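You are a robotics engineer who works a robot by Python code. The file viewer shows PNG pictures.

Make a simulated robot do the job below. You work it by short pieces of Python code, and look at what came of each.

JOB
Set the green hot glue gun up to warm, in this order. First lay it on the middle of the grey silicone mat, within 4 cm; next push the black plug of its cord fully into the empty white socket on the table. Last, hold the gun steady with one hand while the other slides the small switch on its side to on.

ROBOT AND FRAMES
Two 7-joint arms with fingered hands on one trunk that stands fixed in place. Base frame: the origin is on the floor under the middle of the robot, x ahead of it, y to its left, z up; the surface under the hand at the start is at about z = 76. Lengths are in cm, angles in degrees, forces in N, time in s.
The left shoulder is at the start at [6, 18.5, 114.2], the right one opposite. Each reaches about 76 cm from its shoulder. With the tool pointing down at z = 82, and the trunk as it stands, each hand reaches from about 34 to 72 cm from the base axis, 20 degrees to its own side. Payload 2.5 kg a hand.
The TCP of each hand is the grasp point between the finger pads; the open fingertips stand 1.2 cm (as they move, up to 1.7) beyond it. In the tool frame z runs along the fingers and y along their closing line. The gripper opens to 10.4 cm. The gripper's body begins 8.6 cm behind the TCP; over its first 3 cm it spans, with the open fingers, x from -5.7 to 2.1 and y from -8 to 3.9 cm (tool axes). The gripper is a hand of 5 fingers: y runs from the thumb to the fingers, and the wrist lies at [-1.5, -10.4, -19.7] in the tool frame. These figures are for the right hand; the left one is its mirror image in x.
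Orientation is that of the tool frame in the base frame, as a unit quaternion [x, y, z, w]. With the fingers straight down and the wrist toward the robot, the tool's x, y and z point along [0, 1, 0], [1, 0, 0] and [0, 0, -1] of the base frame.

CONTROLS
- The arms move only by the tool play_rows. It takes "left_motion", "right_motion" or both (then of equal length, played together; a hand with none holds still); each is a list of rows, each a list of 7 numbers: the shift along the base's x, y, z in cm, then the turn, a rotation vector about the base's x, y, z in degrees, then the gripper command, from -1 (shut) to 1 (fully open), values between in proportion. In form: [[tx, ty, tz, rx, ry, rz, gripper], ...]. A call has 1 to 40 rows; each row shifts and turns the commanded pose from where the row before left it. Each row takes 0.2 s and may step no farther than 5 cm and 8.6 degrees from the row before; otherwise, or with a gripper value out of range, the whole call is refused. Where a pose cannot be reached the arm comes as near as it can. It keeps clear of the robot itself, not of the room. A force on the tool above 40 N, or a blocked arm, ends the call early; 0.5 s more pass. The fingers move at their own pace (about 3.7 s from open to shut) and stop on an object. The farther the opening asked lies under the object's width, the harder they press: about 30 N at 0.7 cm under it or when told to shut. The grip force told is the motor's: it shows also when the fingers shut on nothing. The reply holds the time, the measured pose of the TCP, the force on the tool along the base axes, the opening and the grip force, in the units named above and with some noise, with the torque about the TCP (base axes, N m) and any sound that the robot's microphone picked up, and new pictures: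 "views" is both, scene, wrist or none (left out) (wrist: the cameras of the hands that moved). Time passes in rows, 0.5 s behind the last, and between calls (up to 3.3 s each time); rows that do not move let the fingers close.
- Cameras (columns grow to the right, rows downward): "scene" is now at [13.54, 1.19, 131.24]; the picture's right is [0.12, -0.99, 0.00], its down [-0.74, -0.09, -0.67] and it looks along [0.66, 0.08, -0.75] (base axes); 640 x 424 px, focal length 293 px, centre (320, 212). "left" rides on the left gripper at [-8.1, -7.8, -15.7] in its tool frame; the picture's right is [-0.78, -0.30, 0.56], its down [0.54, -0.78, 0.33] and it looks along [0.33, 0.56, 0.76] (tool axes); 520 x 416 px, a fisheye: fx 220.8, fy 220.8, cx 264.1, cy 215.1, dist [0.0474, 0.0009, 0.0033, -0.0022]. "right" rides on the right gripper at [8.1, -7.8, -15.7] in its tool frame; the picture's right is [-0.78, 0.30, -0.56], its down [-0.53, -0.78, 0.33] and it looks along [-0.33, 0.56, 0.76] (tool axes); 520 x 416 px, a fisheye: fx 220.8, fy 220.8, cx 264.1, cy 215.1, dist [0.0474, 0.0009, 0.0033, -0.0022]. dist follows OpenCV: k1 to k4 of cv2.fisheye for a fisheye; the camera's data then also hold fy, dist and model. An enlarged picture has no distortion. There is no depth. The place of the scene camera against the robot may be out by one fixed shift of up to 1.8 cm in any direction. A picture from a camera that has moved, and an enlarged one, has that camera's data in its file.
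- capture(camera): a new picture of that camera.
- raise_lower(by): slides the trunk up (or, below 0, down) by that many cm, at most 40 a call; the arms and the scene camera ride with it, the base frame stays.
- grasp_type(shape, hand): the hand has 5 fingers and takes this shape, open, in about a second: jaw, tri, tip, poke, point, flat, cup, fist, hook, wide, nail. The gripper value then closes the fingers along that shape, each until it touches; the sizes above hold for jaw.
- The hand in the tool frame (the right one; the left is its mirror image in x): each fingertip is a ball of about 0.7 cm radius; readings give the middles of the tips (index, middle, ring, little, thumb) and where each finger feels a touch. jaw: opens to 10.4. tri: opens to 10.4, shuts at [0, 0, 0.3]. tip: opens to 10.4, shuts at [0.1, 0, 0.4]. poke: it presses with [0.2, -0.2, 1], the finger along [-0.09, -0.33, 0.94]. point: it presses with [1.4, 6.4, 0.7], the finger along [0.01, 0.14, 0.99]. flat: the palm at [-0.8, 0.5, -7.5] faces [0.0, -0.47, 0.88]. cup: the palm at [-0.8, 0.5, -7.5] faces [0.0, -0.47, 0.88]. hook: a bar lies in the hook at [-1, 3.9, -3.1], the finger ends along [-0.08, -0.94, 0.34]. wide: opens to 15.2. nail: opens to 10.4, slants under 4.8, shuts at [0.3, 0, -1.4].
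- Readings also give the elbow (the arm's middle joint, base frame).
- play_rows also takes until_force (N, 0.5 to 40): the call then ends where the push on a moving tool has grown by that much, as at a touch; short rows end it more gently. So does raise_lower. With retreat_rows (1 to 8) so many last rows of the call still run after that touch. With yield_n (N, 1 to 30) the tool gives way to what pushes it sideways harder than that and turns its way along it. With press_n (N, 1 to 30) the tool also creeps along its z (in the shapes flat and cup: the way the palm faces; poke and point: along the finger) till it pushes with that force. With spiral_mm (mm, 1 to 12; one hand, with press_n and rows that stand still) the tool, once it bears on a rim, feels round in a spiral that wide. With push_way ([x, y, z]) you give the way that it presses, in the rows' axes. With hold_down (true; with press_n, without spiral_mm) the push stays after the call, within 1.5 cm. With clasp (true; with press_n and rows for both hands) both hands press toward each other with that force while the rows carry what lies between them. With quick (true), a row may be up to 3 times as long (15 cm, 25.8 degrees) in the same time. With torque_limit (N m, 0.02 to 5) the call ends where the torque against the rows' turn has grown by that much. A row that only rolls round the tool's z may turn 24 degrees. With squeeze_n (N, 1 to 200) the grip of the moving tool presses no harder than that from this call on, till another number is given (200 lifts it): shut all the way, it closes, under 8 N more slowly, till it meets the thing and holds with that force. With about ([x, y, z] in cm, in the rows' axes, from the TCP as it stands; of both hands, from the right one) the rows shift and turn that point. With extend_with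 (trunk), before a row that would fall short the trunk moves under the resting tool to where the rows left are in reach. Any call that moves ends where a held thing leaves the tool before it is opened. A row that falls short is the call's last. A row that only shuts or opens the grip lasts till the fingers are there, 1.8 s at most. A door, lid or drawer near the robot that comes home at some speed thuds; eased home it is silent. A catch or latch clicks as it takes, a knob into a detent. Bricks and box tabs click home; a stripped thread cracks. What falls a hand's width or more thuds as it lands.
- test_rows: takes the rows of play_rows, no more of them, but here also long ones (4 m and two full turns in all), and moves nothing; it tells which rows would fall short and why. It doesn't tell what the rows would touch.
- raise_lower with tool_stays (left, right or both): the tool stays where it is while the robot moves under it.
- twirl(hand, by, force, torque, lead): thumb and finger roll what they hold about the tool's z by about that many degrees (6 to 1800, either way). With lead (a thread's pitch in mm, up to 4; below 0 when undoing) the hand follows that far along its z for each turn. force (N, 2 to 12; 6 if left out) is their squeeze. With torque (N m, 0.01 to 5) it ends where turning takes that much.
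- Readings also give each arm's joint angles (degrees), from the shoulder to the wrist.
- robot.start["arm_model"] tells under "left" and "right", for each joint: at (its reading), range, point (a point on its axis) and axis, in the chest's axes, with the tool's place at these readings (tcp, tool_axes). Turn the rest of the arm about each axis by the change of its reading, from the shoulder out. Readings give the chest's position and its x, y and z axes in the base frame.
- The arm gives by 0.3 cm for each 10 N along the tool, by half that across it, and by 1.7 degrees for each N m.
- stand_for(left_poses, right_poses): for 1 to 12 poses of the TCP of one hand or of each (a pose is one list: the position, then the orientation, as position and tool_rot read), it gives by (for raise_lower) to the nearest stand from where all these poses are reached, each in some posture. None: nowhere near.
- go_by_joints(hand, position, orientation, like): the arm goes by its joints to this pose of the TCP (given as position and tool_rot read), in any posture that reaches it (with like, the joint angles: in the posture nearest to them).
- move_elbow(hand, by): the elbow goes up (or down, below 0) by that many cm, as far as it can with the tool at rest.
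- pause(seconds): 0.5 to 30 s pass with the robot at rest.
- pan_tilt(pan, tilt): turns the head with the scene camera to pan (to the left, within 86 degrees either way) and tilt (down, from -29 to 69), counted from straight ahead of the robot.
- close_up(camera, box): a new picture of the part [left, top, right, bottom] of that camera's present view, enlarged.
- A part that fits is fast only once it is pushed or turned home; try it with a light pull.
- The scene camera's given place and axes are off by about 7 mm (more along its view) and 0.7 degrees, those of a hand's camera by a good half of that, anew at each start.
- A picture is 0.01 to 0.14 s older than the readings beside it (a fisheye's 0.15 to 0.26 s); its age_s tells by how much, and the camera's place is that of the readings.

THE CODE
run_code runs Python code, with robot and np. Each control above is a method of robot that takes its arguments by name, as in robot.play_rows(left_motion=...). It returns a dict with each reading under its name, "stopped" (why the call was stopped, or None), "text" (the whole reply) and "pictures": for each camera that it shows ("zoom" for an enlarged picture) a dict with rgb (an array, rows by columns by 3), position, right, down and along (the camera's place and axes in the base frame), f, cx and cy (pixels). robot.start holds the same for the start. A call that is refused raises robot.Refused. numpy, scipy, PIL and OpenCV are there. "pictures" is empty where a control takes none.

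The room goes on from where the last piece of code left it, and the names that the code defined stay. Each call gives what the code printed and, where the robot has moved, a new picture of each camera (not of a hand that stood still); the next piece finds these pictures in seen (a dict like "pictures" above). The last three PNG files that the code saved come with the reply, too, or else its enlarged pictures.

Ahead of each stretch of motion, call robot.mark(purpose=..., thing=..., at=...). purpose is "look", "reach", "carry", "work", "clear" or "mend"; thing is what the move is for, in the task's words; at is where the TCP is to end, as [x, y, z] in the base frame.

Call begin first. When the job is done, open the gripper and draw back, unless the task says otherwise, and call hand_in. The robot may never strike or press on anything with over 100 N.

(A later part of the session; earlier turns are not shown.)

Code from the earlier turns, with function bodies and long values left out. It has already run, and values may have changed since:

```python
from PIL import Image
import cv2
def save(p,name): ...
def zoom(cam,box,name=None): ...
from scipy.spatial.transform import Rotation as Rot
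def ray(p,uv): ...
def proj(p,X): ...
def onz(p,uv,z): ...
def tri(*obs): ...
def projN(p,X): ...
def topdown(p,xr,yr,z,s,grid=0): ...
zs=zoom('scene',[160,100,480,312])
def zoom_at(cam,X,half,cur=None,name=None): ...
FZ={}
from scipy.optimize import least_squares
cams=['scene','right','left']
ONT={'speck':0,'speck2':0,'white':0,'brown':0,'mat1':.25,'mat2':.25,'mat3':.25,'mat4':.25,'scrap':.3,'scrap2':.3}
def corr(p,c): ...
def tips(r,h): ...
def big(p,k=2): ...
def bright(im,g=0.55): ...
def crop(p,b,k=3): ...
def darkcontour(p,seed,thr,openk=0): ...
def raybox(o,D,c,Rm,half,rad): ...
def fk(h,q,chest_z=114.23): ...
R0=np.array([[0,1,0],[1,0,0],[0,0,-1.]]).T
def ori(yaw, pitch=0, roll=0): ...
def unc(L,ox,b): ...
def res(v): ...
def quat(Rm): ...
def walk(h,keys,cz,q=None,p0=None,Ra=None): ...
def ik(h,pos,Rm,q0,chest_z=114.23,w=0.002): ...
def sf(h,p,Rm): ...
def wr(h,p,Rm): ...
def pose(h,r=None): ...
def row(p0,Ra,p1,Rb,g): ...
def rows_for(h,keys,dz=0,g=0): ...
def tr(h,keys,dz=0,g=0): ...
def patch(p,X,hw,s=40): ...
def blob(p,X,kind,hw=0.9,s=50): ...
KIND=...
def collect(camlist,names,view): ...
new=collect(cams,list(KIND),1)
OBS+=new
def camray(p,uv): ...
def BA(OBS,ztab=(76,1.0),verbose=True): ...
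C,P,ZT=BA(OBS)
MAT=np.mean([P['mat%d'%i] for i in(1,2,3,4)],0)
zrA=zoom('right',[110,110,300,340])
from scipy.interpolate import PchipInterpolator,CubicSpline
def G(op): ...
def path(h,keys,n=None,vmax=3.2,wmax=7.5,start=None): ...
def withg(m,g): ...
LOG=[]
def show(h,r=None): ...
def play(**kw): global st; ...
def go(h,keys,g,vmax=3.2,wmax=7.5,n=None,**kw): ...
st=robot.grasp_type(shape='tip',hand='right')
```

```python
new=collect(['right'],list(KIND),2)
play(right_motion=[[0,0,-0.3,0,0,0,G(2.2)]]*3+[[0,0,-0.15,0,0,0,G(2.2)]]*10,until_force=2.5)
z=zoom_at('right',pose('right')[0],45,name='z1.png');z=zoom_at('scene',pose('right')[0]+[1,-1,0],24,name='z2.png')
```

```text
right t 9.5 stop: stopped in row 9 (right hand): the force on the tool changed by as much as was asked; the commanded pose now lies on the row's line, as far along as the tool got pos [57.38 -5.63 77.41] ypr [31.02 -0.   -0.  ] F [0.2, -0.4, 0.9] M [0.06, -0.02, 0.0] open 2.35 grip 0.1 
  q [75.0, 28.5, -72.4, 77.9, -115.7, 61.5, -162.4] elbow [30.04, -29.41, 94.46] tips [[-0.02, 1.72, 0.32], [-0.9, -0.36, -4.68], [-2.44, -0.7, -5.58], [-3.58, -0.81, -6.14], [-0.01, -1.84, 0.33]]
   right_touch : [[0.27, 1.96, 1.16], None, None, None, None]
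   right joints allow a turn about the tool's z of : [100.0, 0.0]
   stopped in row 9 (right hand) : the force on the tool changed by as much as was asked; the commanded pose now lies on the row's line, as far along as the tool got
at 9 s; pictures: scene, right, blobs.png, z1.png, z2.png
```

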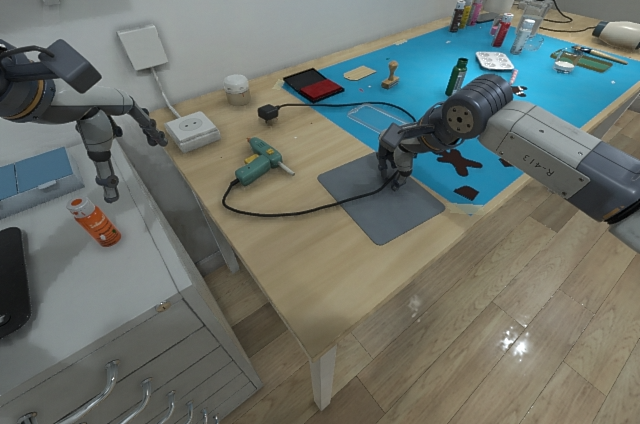

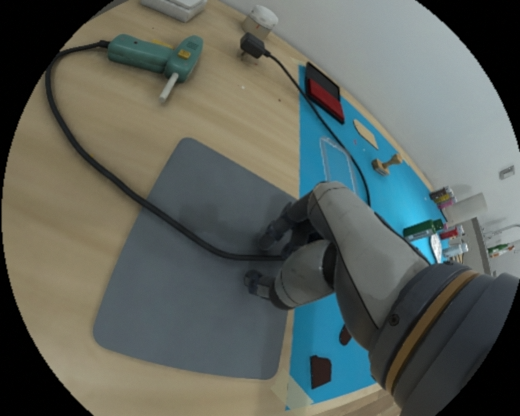

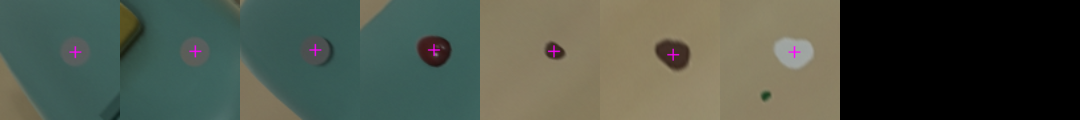

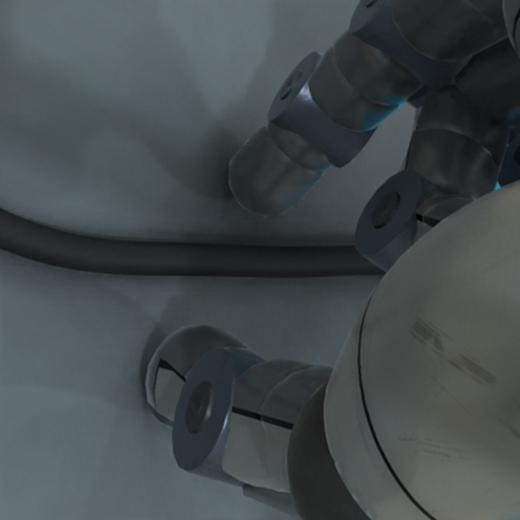

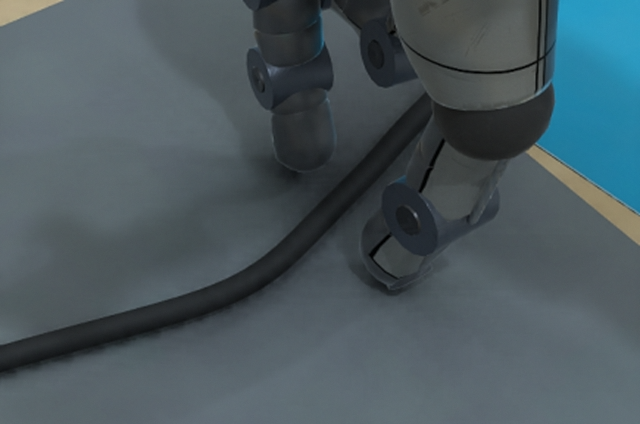

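```python
OBS+=new
play(right_motion=[[0,0,0,0,0,0,-1]]*2,squeeze_n=8,press_n=2)
z=zoom_at('right',pose('right')[0],45,name='z1.png');z=zoom_at('scene',pose('right')[0]+[1,-1,0],24,name='z2.png')
C,P,ZT=BA(OBS,(75.98,0.07))
```

```text
right t 11.0 stop: None pos [57.33 -5.69 77.56] ypr [31.18 -0.04  0.16] F [-2.0, -1.1, 5.6] M [-0.01, 0.04, 0.0] open 0.0 grip 6.1 
  q [75.1, 28.5, -72.3, 78.1, -115.6, 61.7, -162.5] elbow [29.75, -29.81, 94.54] tips [[0.11, 0.61, 0.57], [-0.9, -0.36, -4.68], [-2.44, -0.7, -5.58], [-3.58, -0.81, -6.14], [0.01, -0.54, 0.52]]
   left_mean force : [-0.33, 0.06, -0.06]
   right_mean force : [0.35, -0.19, 2.91]
   right joints allow a turn about the tool's z of : [100.0, 0.0]
cost 21.98465862560508 n 94 zt 75.95645131141602 0.06934797456572342
scene [-0.7   0.59  1.94 -0.62 -0.58 -0.02] [0.23 0.21 0.23 0.17 0.19 0.17]
right [ 0.09 -0.48 -0.61 -0.03  0.05  0.08] [0.13 0.16 0.16 0.16 0.15 0.18]
left [ 0.04 -0.16  0.03  0.24 -0.06 -0.23] [0.17 0.17 0.16 0.18 0.15 0.17]
brown [76.9  12.56 75.95] [0.18 0.18 0.09]
holeL [67.05 39.   79.42] [0.21 0.2  0.11]
holeR [68.43 37.67 79.4 ] [0.2  0.2  0.11]
led [55.92 21.6  78.56] [0.16 0.16 0.1 ]
mat1 [57.39  8.43 76.2 ] [0.17 0.16 0.1 ]
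mat2 [42.56 -3.74 76.2 ] [0.17 0.16 0.1 ]
mat3 [ 52.32 -15.51  76.21] [0.18 0.18 0.1 ]
mat4 [67.15 -3.3  76.2 ] [0.18 0.18 0.1 ]
nozzle [67.3  25.68 77.22] [0.24 0.2  0.23]
pin [74.67 22.06 75.81] [0.27 0.2  0.24]
scrap [65.75 -6.75 76.26] [0.18 0.18 0.1 ]
scrap2 [ 54.57 -20.66  76.25] [0.18 0.19 0.1 ]
screw_back [60.67 17.02 78.57] [0.16 0.16 0.09]
screw_front [64.36 22.56 78.56] [0.17 0.17 0.09]
screw_handle [54.57 22.49 78.57] [0.16 0.16 0.1 ]
speck [61.43 29.88 75.95] [0.18 0.18 0.09]
speck2 [71.73 27.34 75.96] [0.2  0.19 0.1 ]
stick [56.45 13.02 77.33] [0.19 0.17 0.22]
switch [61.02 18.62 79.  ] [0.21 0.18 0.22]
white [70.48 15.33 75.96] [0.17 0.17 0.09]
at 11 s; pictures: scene, right, z1.png, z2.png
```

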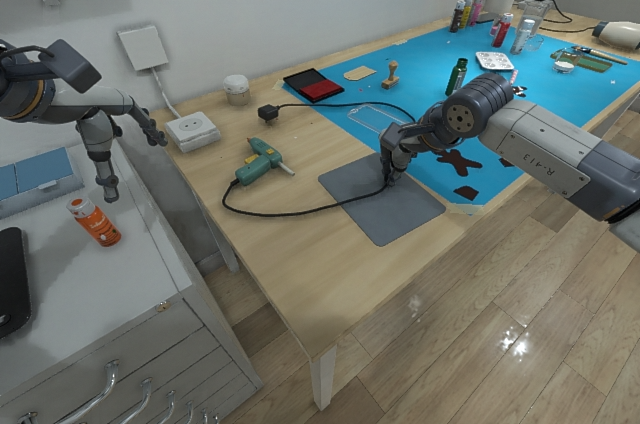

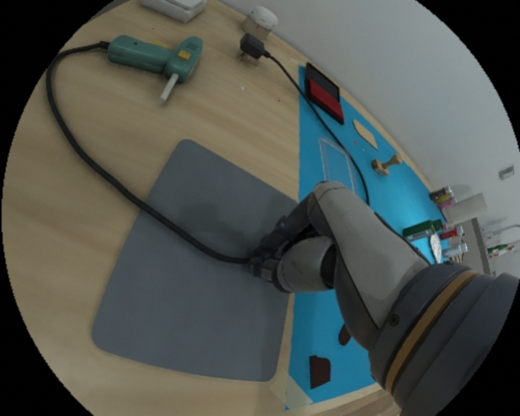

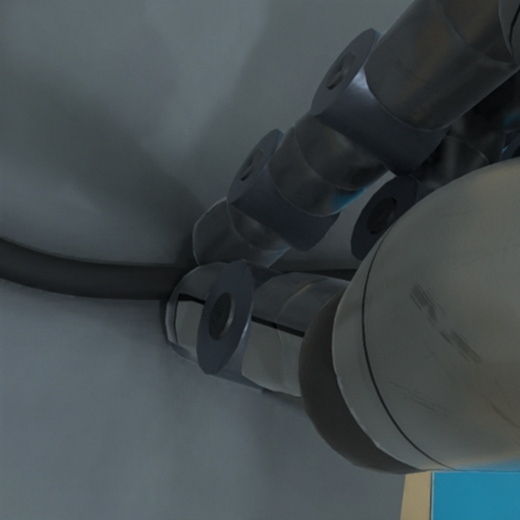

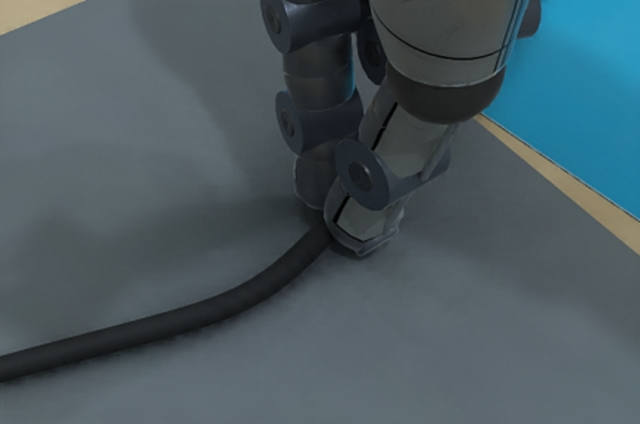

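```python
print(st['text'])
robot.mark(purpose='carry',thing='cord of the glue gun, off the middle of the mat',at=[65,1,78])
go('right',[((57.5,-5.5,78.6),ori(31)),((58.3,-4.8,80.2),ori(30,1))],-1,vmax=1.0)
z=zoom_at('right',pose('right')[0],55,name='z1.png');z=zoom_at('scene',pose('right')[0]+[1,-1,-1],30,name='z2.png')
```

```text
time_s: 11.0
left_position: [42.78, 31.62, 89.24]
left_tool_rot: [0.706, 0.708, 0.001, 0.001]
left_wrist_force: [-0.4, -0.2, 1.0]
left_mean force: [-0.33, 0.06, -0.06]
left_moment: [0.0, 0.0, -0.03]
left_opening: 10.21
left_gripper_force: 0.0
left_shape: tri
left_fingertips: [[-0.79, 5.88, 0.31], [0.9, 5.92, 0.4], [2.57, -0.77, -5.51], [3.58, -0.84, -6.24], [-0.01, -5.96, 0.2]]
left_joint angles: [37.2, 59.7, -0.7, 116.5, 62.2, -102.6, 23.7]
left_elbow: [15.9, 42.02, 90.73]
right_position: [57.33, -5.69, 77.56]
right_tool_rot: [0.491, 0.871, -0.001, 0.001]
right_wrist_force: [-2.0, -1.1, 5.6]
right_mean force: [0.35, -0.19, 2.91]
right_moment: [-0.01, 0.04, 0.0]
right_opening: 0.0
right_gripper_force: 6.1
right_shape: tip
right_fingertips: [[0.11, 0.61, 0.57], [-0.9, -0.36, -4.68], [-2.44, -0.7, -5.58], [-3.58, -0.81, -6.14], [0.01, -0.54, 0.52]]
right_joint angles: [75.1, 28.5, -72.3, 78.1, -115.6, 61.7, -162.5]
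right_elbow: [29.75, -29.81, 94.54]
right joints allow a turn about the tool's z of: [100.0, 0.0]
trunk travel left (down, up): [-39.8, 54.2]
chest position: [-0.1, 0.05, 100.27]
chest axes: [[1.0, 0.0, 0.0008], [0.0, 1.0, 0.0], [-0.0008, 0.0, 1.0]]
head pan, tilt: [7.1, 48.2]
right t 12.5 stop: None pos [58.33 -4.73 80.05] ypr [30.16  0.61 -0.09] F [0.4, 0.3, -0.4] M [0.0, -0.02, -0.01] open 0.0 grip 2.7 
  q [78.0, 26.2, -71.6, 75.6, -114.9, 63.5, -161.8] elbow [30.66, -28.72, 96.1] tips [[0.21, 0.28, 0.37], [-0.89, -0.35, -5.11], [-2.48, -0.61, -5.88], [-3.64, -0.81, -6.62], [-0.2, -0.81, 0.37]]
   right joints allow a turn about the tool's z of : [100.0, 0.0]
at 13 s; pictures: scene, right, z1.png, z2.png
```

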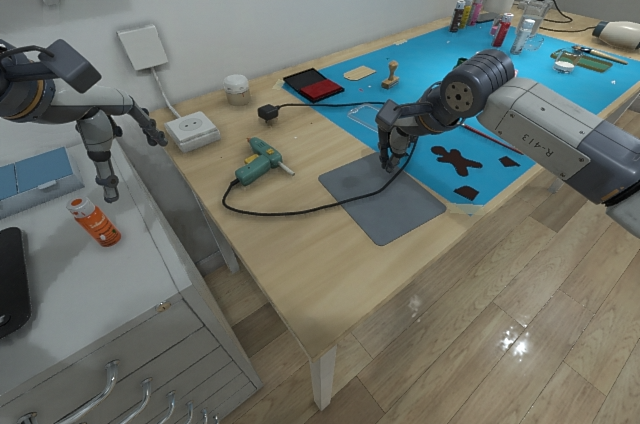

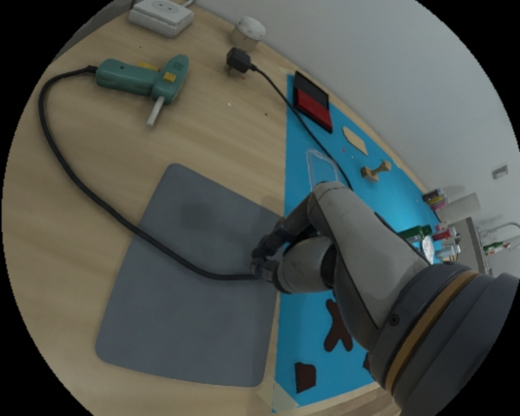

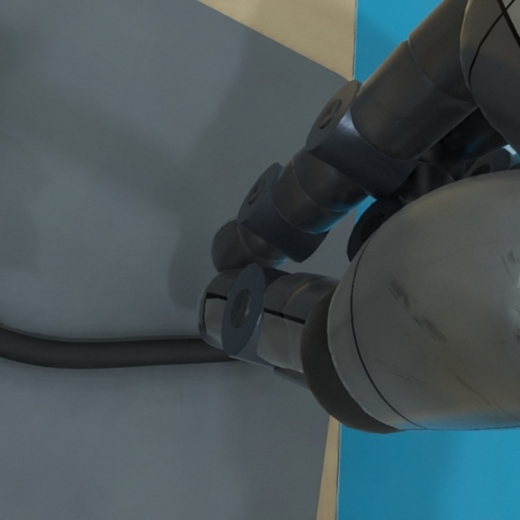

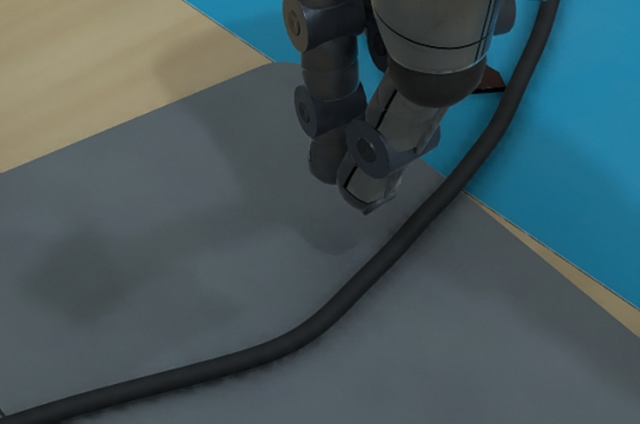

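```python
zsB=zoom('scene',[290,130,460,250])
a=topdown(corr(zrA,C['right']),(40,70),(-18,12),76.4,25,2)
a0=topdown(corr(zs,C['scene']),(40,70),(-18,12),76.4,25,2)
b=topdown(corr(zsB,C['scene']),(40,70),(-18,12),76.4,25,2)
Image.fromarray(np.hstack([a,b])).save('z1.png')
z=zoom('scene',[318,190,354,214],'z2.png')
z=zoom('scene',[252,92,330,132],'z3.png')
```

```text
at 14 s; pictures: z1.png, z2.png, z3.png
```

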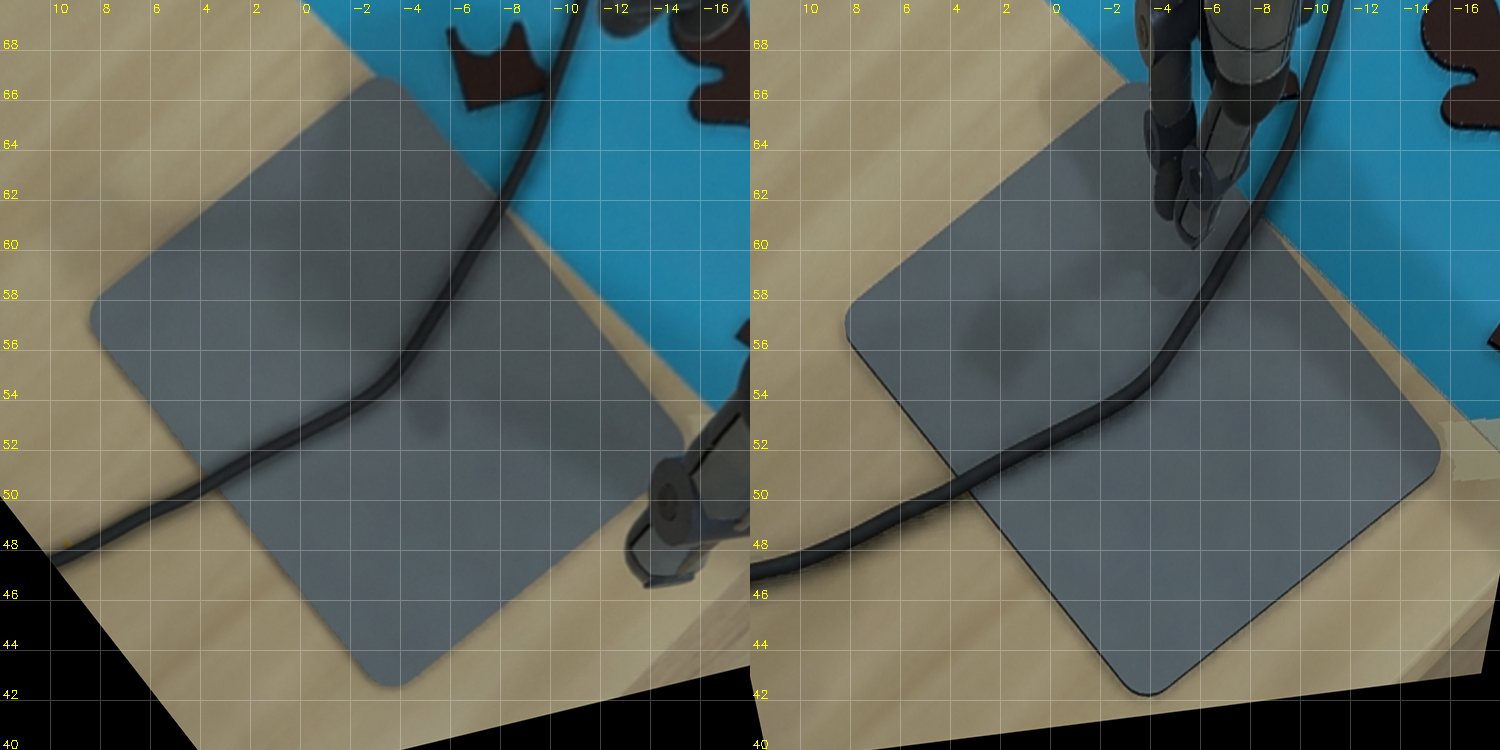

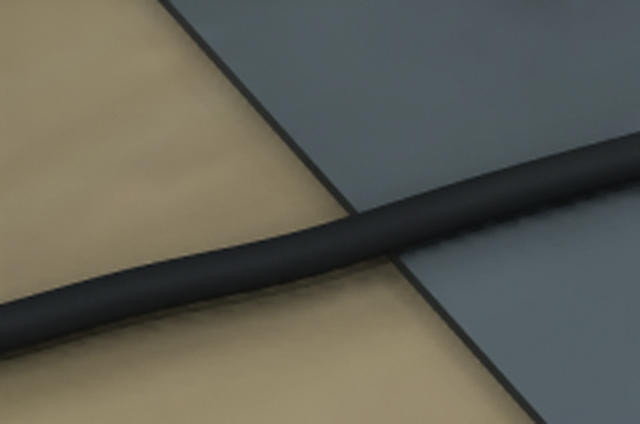

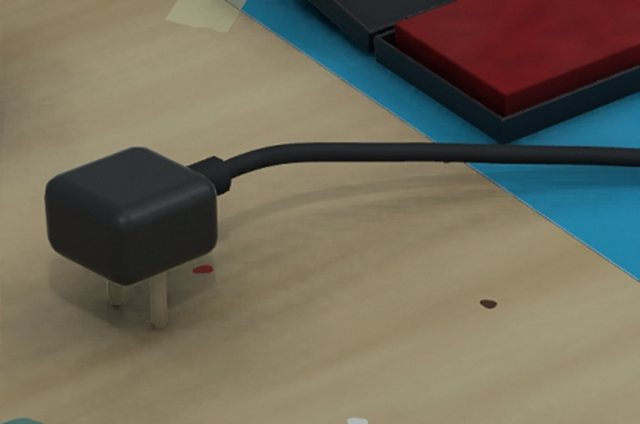

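```python
X=np.array([52.3,-15.5,76.1]);zn=zoom_at('scene',X,16)
X2=np.array([66,-5.5,76.1]);zn2=zoom_at('scene',X2,16)
Image.fromarray(np.hstack([patch(corr(FZ['mat3','scene'],C['scene']),X,4,60),patch(corr(zn,C['scene']),X,4,60)])).save('z1.png')
# cord height: centre line in scene and right cameras along the near link
zr_=zoom_at('right',[51,2,76.5],70);zs_=zoom_at('scene',[51,2,76.5],36);zl_=zoom_at('left',[51,2,76.5],36)
def cordoff(p,X,nrm):
    t=np.linspace(-1.5,1.5,151);uv=projN(p,X+t[:,None]*nrm).astype(np.float32)
    v=cv2.remap(np.asarray(p['rgb']).astype(np.float32).mean(2),uv[None,:,0]-.5,uv[None,:,1]-.5,cv2.INTER_LINEAR)[0]
    thr=v.min()+0.55*(min(v[:20].mean(),v[-20:].mean())-v.min());k=t[v<thr];return k.min(),k.max()
nrm=np.array([0.9,0.43,0])
for X in ([53.5,-1.8,76.5],[52.3,0.5,76.5],[51.3,2.3,76.5],[50,5,76.5],[48.6,8,76.5]):
    print(X,[np.round(cordoff(corr(z,C[c]),np.array(X),nrm),2) for z,c in((zs_,'scene'),(zr_,'right'),(zl_,'left'))])
print(zr_['position'],zs_['position'],zl_['position'])
```

```text
[53.5, -1.8, 76.5] [array([-0.6 ,  0.22]), array([-0.28,  0.34]), array([-0.36,  0.24])]
[52.3, 0.5, 76.5] [array([-0.64,  0.26]), array([-0.22,  0.38]), array([-0.34,  0.3 ])]
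[51.3, 2.3, 76.5] [array([-0.58,  0.32]), array([-0.16,  0.44]), array([-0.24,  0.38])]
[50, 5, 76.5] [array([-0.78,  0.18]), array([-0.28,  0.44]), array([-0.44,  0.34])]
[48.6, 8, 76.5] [array([-0.8 ,  0.14]), array([-0.32,  0.4 ]), array([-0.54,  0.26])]
[47.4  -1.83 95.45] [ 13.54   1.18 117.3 ] [ 34.87  23.66 104.91]
at 14 s; pictures: z1.png
```

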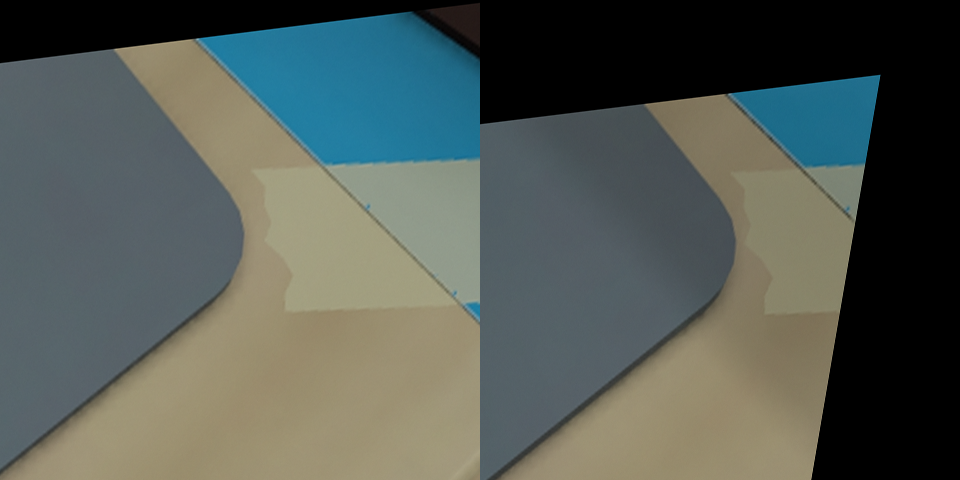

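```python
robot.mark(purpose='mend',thing='cord of the glue gun: sweep it off the middle of the mat',at=[52.6,-5.1,77.5])
go('right',[((53.2,-5.05,79.3),ori(31)),((52.6,-5.1,77.56),ori(31))],-1,vmax=2.0)
robot.mark(purpose='work',thing='cord of the glue gun: sweep it off the middle of the mat',at=[62,2.7,77.5])
d=np.array([np.cos(np.radians(39)),np.sin(np.radians(39)),0]);p=pose('right')[0];tgt=p+4*d;tgt[2]=77.5
go('right',[(tgt,ori(31))],-1,vmax=0.45,until_force=3)
z=zoom_at('right',pose('right')[0],55,name='z1.png');z=zoom_at('scene',pose('right')[0]+[1,-1,-1],30,name='z2.png')
```

```text
right t 15.2 stop: None pos [52.48 -5.13 77.39] ypr [30.51  0.5  -0.28] F [0.4, 0.0, -0.3] M [0.02, 0.03, 0.01] open 0.0 grip 3.2 
  q [73.3, 35.1, -73.5, 94.8, -120.5, 64.1, -150.7] elbow [28.49, -32.37, 94.24] tips [[0.28, 0.26, 0.45], [-0.86, -0.37, -4.89], [-2.51, -0.64, -5.74], [-3.6, -0.84, -6.32], [-0.1, -0.81, 0.27]]
   right joints allow a turn about the tool's z of : [130.0, -10.0]
right t 17.7 stop: stopped in row 9 (right hand): the force on the tool changed by as much as was asked; the commanded pose now lies on the row's line, as far along as the tool got pos [54.76 -3.44 77.69] ypr [30.92  0.33  0.34] F [-0.6, -1.0, 0.8] M [-0.02, 0.02, 0.03] open 0.0 grip 8.0 
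  q [74.8, 29.3, -74.0, 86.7, -119.8, 63.5, -153.6] elbow [29.89, -30.14, 94.39] tips [[0.59, 0.23, 0.51], [-0.92, -0.42, -5.68], [-2.51, -0.63, -6.4], [-3.61, -0.67, -6.89], [-0.32, -0.32, 0.27]]
   right joints allow a turn about the tool's z of : [110.0, -10.0]
   stopped in row 9 (right hand) : the force on the tool changed by as much as was asked; the commanded pose now lies on the row's line, as far along as the tool got
at 19 s; pictures: scene, right, z1.png, z2.png
```

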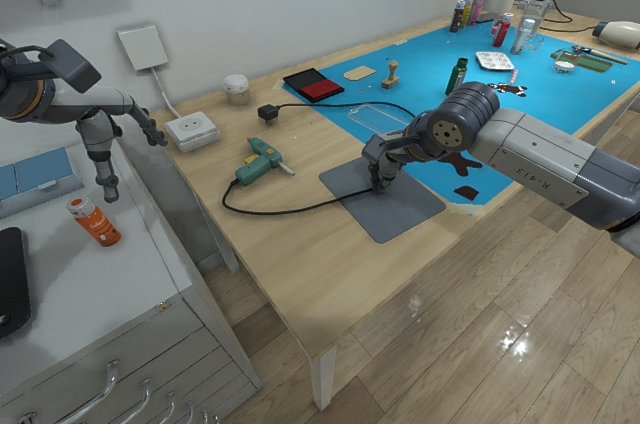

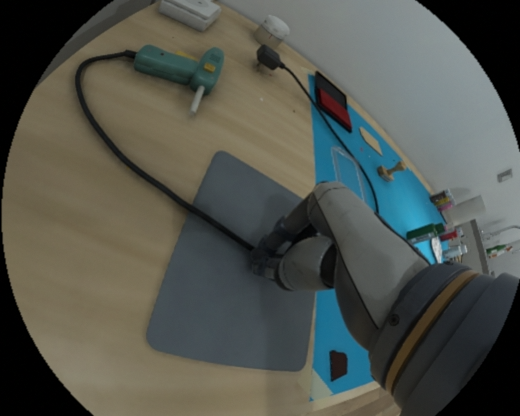

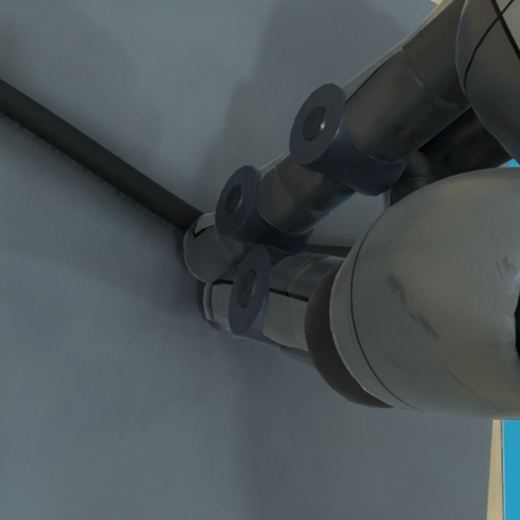

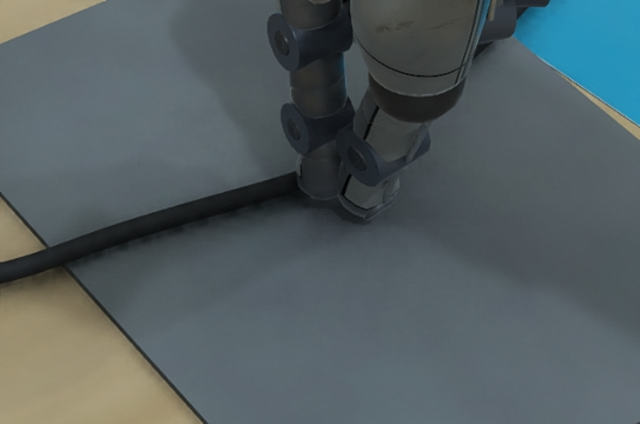

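```python
def matview(name='z1.png',cl=('scene','right'),xr=(40,75),yr=(-18,18)):
    ims=[]
    for c in cl:
        z=zoom_at(c,[57,-1,76.2],70 if c=='scene' else 135);ims.append(topdown(corr(z,C[c]),xr,yr,76.35,20,2))
    Image.fromarray(np.hstack(ims)).save(name)
p=pose('right')[0];tgt=p+3*d;tgt[2]=77.65
go('right',[(tgt,ori(31))],-1,vmax=0.45,until_force=5)
matview()
```

```text
right t 21.6 stop: None pos [56.81 -1.62 77.59] ypr [31.08 -0.1   0.06] F [-0.8, -1.1, 1.5] M [0.01, 0.0, -0.02] open 0.0 grip 7.8 
  q [76.3, 22.6, -74.3, 76.4, -118.4, 62.4, -157.2] elbow [31.17, -27.26, 94.54] tips [[0.49, -0.41, 0.25], [-0.91, -0.18, -5.8], [-2.44, -0.39, -6.55], [-3.73, -0.58, -7.05], [-0.48, 0.1, 0.18]]
   right joints allow a turn about the tool's z of : [100.0, -10.0]
at 22 s; pictures: scene, right, z1.png
```

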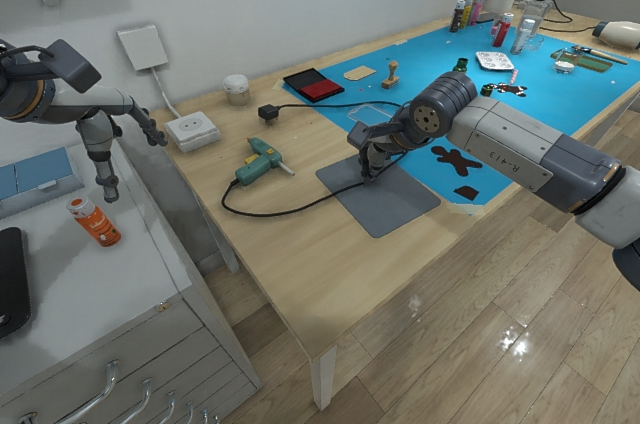

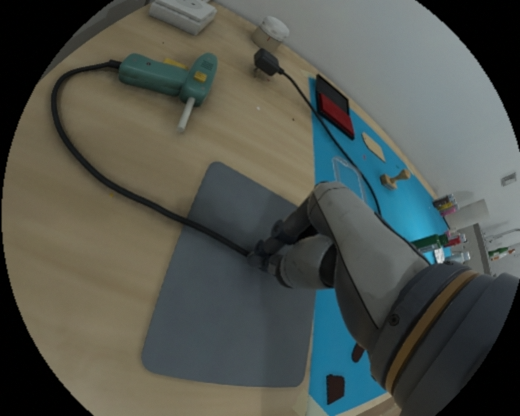

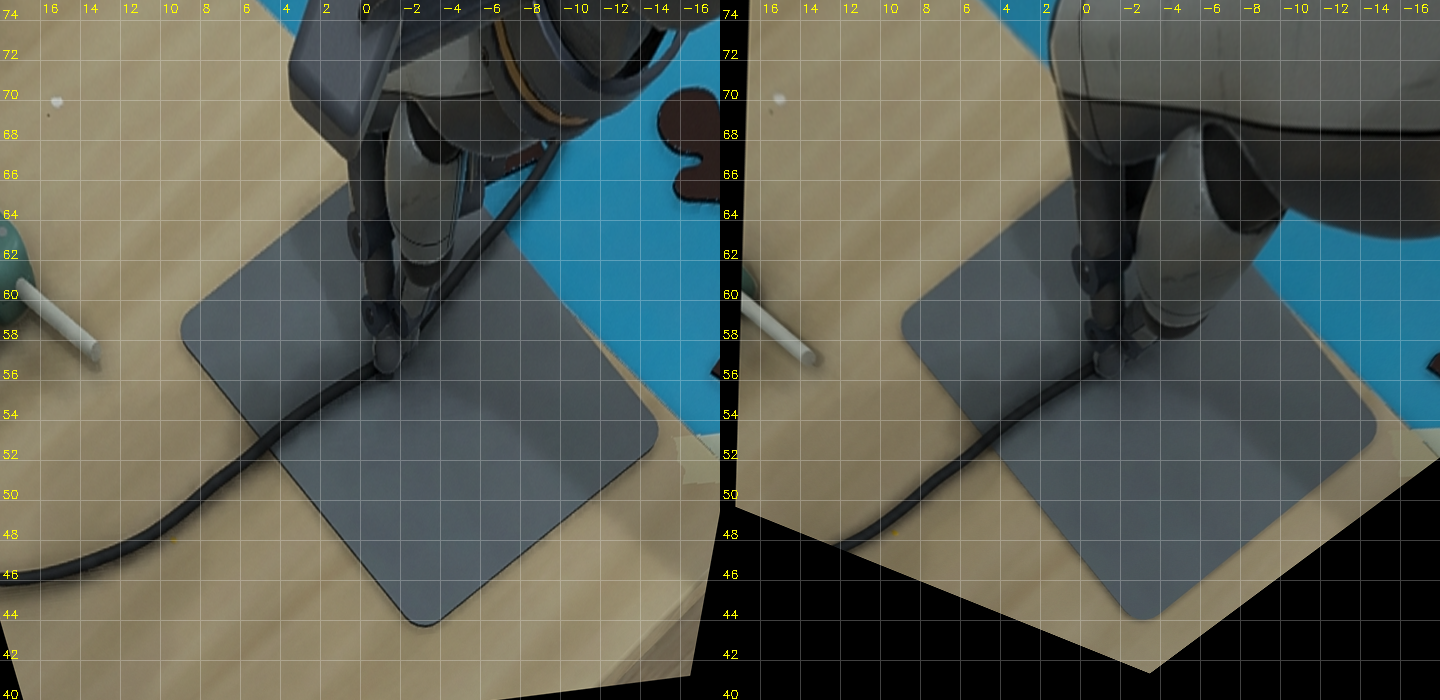

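```python
import time
X=np.array([68,-8,76.2]);zn=zoom_at('scene',X,16);zn2=zoom_at('left',X,20,name='z2.png')
Image.fromarray(np.hstack([patch(corr(FZ['scrap','scene'],C['scene']),X,5,50),patch(corr(zn,C['scene']),X,5,50),patch(corr(zn2,C['left']),X,5,50)])).save('z1.png')
```

```text
at 25 s; pictures: z2.png, z1.png
```

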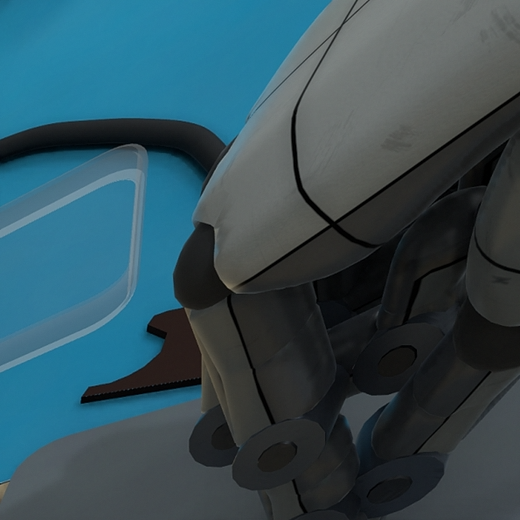

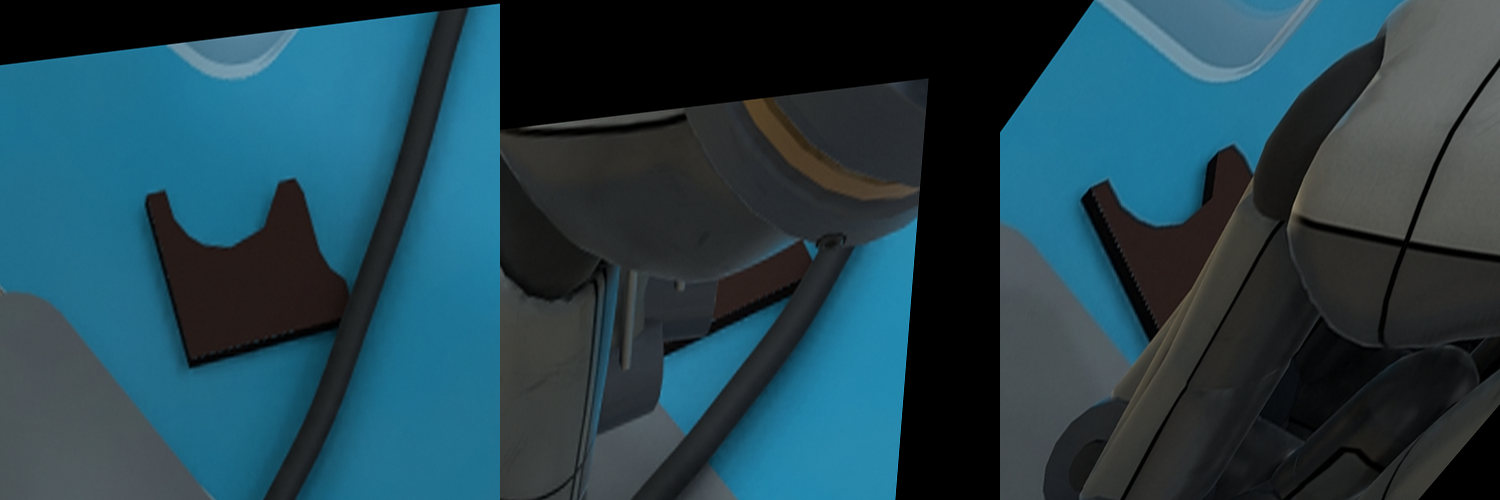

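```python
def u2(a): return np.array([np.cos(np.radians(a)),np.sin(np.radians(a)),0])
GP=P['led']+0.85*u2(146)-0.2*u2(56);GP[2]=77.7;print(GP)
WAIT=(np.array([47,-25,90.]),ori(18,18,-24))
p=pose('right')[0]
mr=path('right',[(p+[-0.3,-0.4,3],ori(30)),((52,-12,87),ori(24,9,-12)),WAIT],n=17)
ml=path('left',[((46,30,89),ori(15)),(GP+[-0.7,0.6,7.5],ori(54)),(GP+[0,0,4.5],ori(56))],n=15)
ml=np.vstack([np.zeros((len(mr)-len(ml),6)),ml])
kw=dict(left_motion=withg(ml,G(5.6)),right_motion=withg(mr,[-1,-1,-1]+[G(2)]*(len(mr)-3)))
t=robot.test_rows(**kw);print(t['text'])
if 'fall short' not in t['text']:
    robot.mark(purpose='reach',thing='green hot glue gun',at=GP.tolist())
    play(**kw)
```

```text
[55.1  21.91 77.7 ]
every row is in reach
left fingertips at the last pose, as now bent (base frame): [[58.9, 26.3, 81.9], [57.5, 27.4, 81.8], [52.5, 22.8, 87.7], [51.5, 23.3, 88.4], [51.6, 17.0, 82.0]]
right fingertips at the last pose, as now bent (base frame): [[46.7, -24.5, 89.9], [46.2, -28.5, 94.6], [46.4, -30.2, 94.4], [46.5, -31.5, 94.3], [47.4, -25.3, 89.7]]
left t 30.9 stop: None pos [54.94 21.89 82.29] ypr [55.92 -0.14 -0.08] F [-0.5, 0.1, 0.1] M [-0.01, 0.0, 0.02] open 5.57 grip 0.1 
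  q [79.7, 33.0, -70.5, 83.3, 41.7, -108.3, 93.1] elbow [29.69, 31.45, 96.8] tips [[-0.87, 3.55, 0.44], [0.84, 3.5, 0.37], [2.57, -0.77, -5.51], [3.58, -0.84, -6.24], [0.03, -3.57, 0.25]]
   left joints allow a turn about the tool's z of : [150.0, -60.0]
   right joints allow a turn about the tool's z of : [190.0, 0.0]
right t 30.9 stop: None pos [ 47.23 -24.88  89.87] ypr [ 18.01  17.66 -24.15] F [0.3, 0.1, 0.1] M [0.0, 0.0, 0.0] open 2.08 grip 0.0 
  q [61.0, 85.1, -52.3, 108.5, -74.8, 42.5, -168.2] elbow [9.84, -44.92, 99.32] tips [[-0.09, 1.59, 0.38], [-0.94, -0.47, -4.7], [-2.52, -0.67, -5.5], [-3.65, -0.91, -6.22], [-0.08, -1.82, 0.3]]
   left joints allow a turn about the tool's z of : [150.0, -60.0]
   right joints allow a turn about the tool's z of : [190.0, 0.0]
at 31 s; pictures: scene, right, left
```

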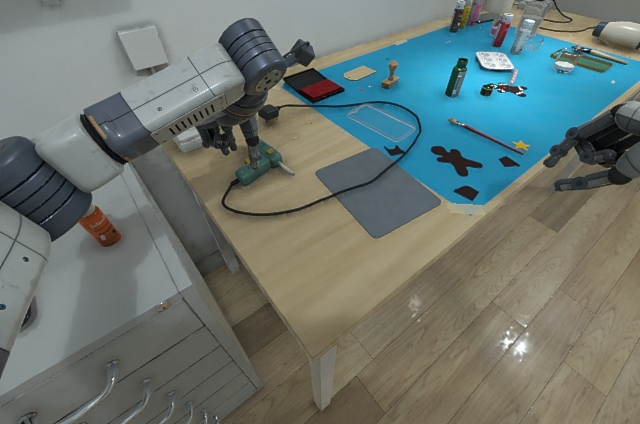

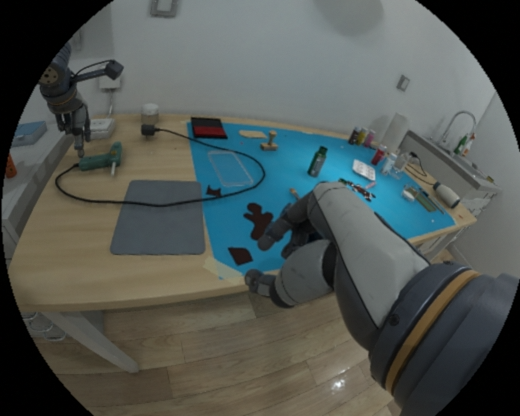

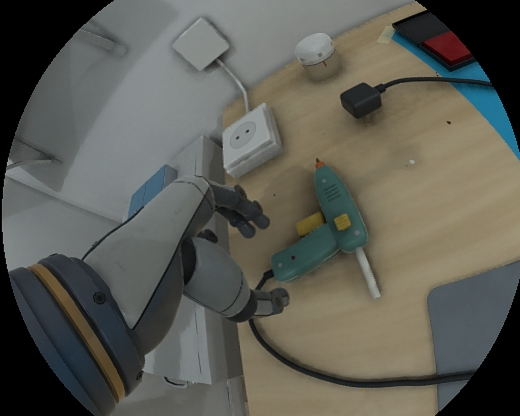

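```python
new=collect(['left'],list(KIND),3);OBS+=new
C,P,ZT=BA(OBS,(75.98,0.07))
z=zoom_at('left',[58,20,78],75);im=topdown(corr(z,C['left']),(50,69),(11,28),77.9,40,1)
for X in tips(st,'left')[[0,1,4]]:
    cv2.circle(im,(int((28-X[1])*40),int((69-X[0])*40)),30,(255,0,0),1)
zsB=zoom('scene',[260,90,480,250])
b=topdown(corr(zsB,C['scene']),(40,92),(-22,26),76.4,760/52,4)
Image.fromarray(np.hstack([im[:760],b[:760]])).save('z1.png')
```

```text
cost 24.085597766272393 n 103 zt 75.95552278405752 0.06896022006871243
scene [-0.75  0.61  1.95 -0.56 -0.51  0.03] [0.21 0.2  0.2  0.15 0.17 0.15]
right [ 0.12 -0.49 -0.59 -0.04  0.11  0.14] [0.12 0.13 0.13 0.15 0.13 0.15]
left [ 0.01 -0.17  0.09  0.37 -0.06 -0.19] [0.1  0.11 0.12 0.14 0.13 0.14]
brown [77.   12.51 75.96] [0.12 0.11 0.09]
holeL [67.17 38.98 79.42] [0.1 0.1 0.1]
holeR [68.53 37.63 79.41] [0.1 0.1 0.1]
led [56.02 21.59 78.54] [0.08 0.08 0.09]
mat1 [57.47  8.41 76.2 ] [0.12 0.11 0.1 ]
mat2 [42.61 -3.74 76.19] [0.14 0.13 0.1 ]
mat3 [ 52.37 -15.54  76.21] [0.16 0.15 0.1 ]
mat4 [67.23 -3.35 76.2 ] [0.15 0.13 0.1 ]
nozzle [67.41 25.65 77.22] [0.19 0.13 0.23]
pin [74.78 22.01 75.82] [0.23 0.13 0.24]
scrap [65.81 -6.79 76.26] [0.16 0.14 0.1 ]
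scrap2 [ 54.61 -20.69  76.24] [0.18 0.16 0.1 ]
screw_back [60.77 16.99 78.56] [0.09 0.09 0.09]
screw_front [64.46 22.54 78.55] [0.09 0.09 0.09]
screw_handle [54.67 22.48 78.55] [0.08 0.08 0.09]
speck [61.54 29.85 75.94] [0.09 0.09 0.09]
speck2 [71.84 27.3  75.96] [0.12 0.1  0.1 ]
stick [56.54 13.   77.32] [0.15 0.11 0.22]
switch [61.12 18.6  78.99] [0.16 0.11 0.22]
white [70.59 15.29 75.96] [0.1  0.1  0.09]
at 31 s; pictures: blobs.png, z1.png
```

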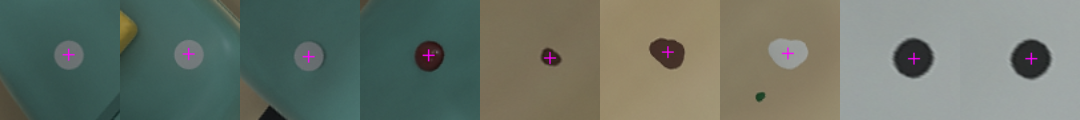

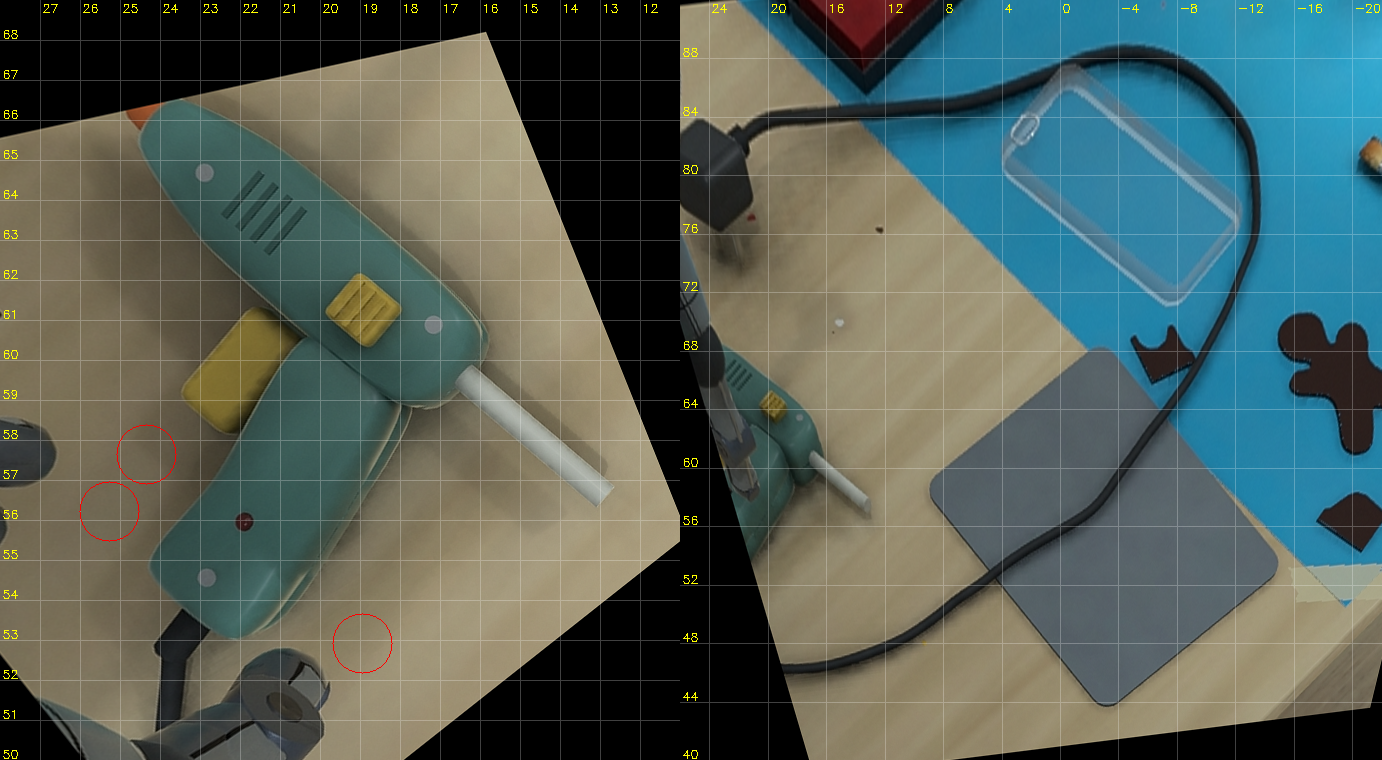

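```python
zplugL=zoom_at('left',[75.4,22.6,78.5],32)
GP=np.array([55.1,21.82,77.72])
go('left',[(GP,ori(56))],G(5.2),vmax=1.5)
play(left_motion=[[0,0,0,0,0,0,G(2.0)]]*2,squeeze_n=22)
z=zoom_at('left',GP,55,name='z1.png');z=zoom_at('right',GP,18,name='z2.png')
```

```text
left t 32.4 stop: None pos [55.15 21.9  77.74] ypr [55.92  0.29  0.15] F [0.1, 0.3, -0.3] M [-0.01, -0.02, 0.0] open 5.17 grip 0.0 
  q [74.3, 33.2, -71.8, 83.3, 38.4, -103.7, 95.9] elbow [28.71, 31.51, 94.63] tips [[-0.86, 3.35, 0.34], [0.96, 3.34, 0.39], [2.57, -0.77, -5.51], [3.69, -0.77, -6.03], [-0.01, -3.43, 0.3]]
   left joints allow a turn about the tool's z of : [140.0, -60.0]
left t 33.9 stop: None pos [55.15 21.9  77.71] ypr [55.81  0.29  0.15] F [0.5, 0.2, 0.6] M [0.0, -0.05, 0.0] open 2.57 grip 21.9 
  q [74.2, 33.2, -71.8, 83.3, 38.3, -103.7, 95.9] elbow [28.71, 31.51, 94.63] tips [[-0.78, 2.01, 0.43], [0.99, 1.98, 0.21], [2.51, -0.61, -6.28], [3.61, -0.71, -6.82], [0.0, -1.94, 0.14]]
   left_mean force : [0.2, 0.16, 0.01]
   left_touch : [[-0.75, 1.59, 0.37], [0.83, 1.58, 0.28], None, None, [-0.01, -1.41, 0.21]]
   right_mean force : [0.14, 0.09, -0.16]
   left joints allow a turn about the tool's z of : [140.0, -60.0]
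at 34 s; pictures: scene, left, z1.png, z2.png
```

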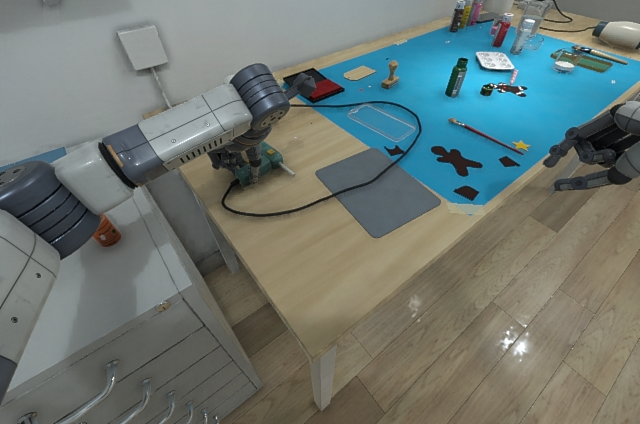

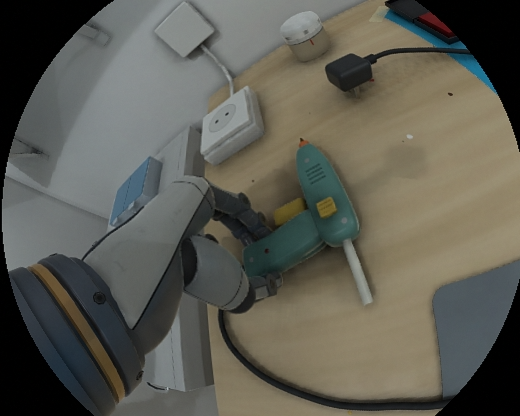

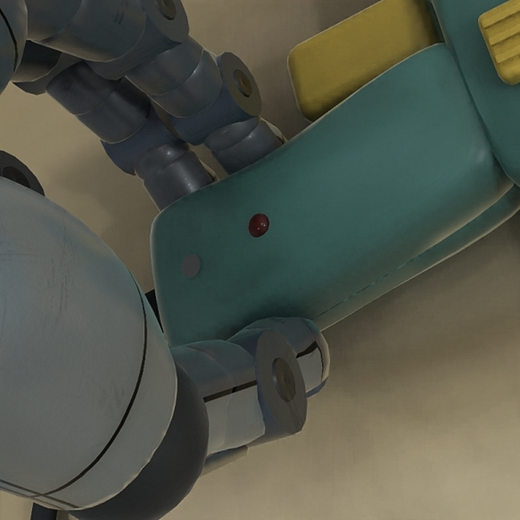

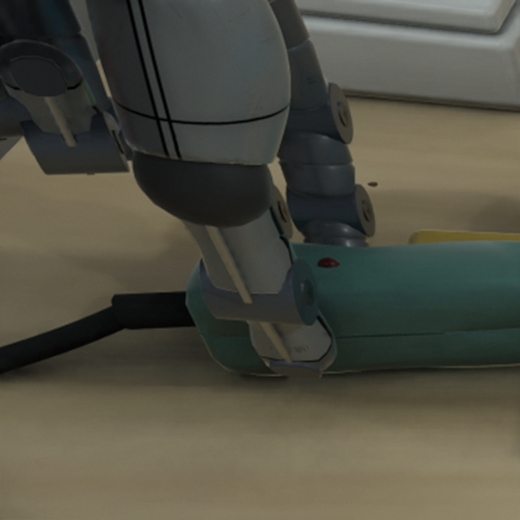

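```python
zg0=zoom('left',[250,130,390,270]);GRASP=pose('left')
robot.mark(purpose='carry',thing='green hot glue gun',at=[56.5,2.5,78.3])
p=pose('left')[0]
go('left',[(p+[0.1,-0.3,3],ori(55)),((56.5,13,85),ori(12)),((56.5,3.2,84),ori(-31)),((56.5,2.5,81.5),ori(-34))],G(2.0),vmax=2.2,wmax=6.5)
zg1=zoom('left',[250,130,390,270]);Image.fromarray(np.hstack([zg0['rgb'],zg1['rgb']]).astype(np.uint8)).save('z1.png')
z=zoom('right',[70,130,230,250],'z2.png')
```

```text
left t 37.8 stop: None pos [56.29  2.46 81.51] ypr [-33.79  -0.05  -0.16] F [0.4, 0.2, -0.9] M [0.05, 0.01, -0.02] open 2.54 grip 22.1 
  q [77.4, 24.1, -68.0, 78.6, 64.2, -68.4, 17.5] elbow [31.2, 27.87, 95.5] tips [[-0.78, 2.01, 0.43], [0.92, 1.93, 0.29], [2.52, -0.42, -6.59], [3.77, -0.53, -7.08], [0.0, -1.94, 0.14]]
   left_touch : [[-0.82, 1.51, 0.43], [0.92, 1.6, 0.34], None, None, [-0.01, -1.36, 0.25]]
   left joints allow a turn about the tool's z of : [60.0, -100.0]
at 38 s; pictures: scene, left, z1.png, z2.png
```

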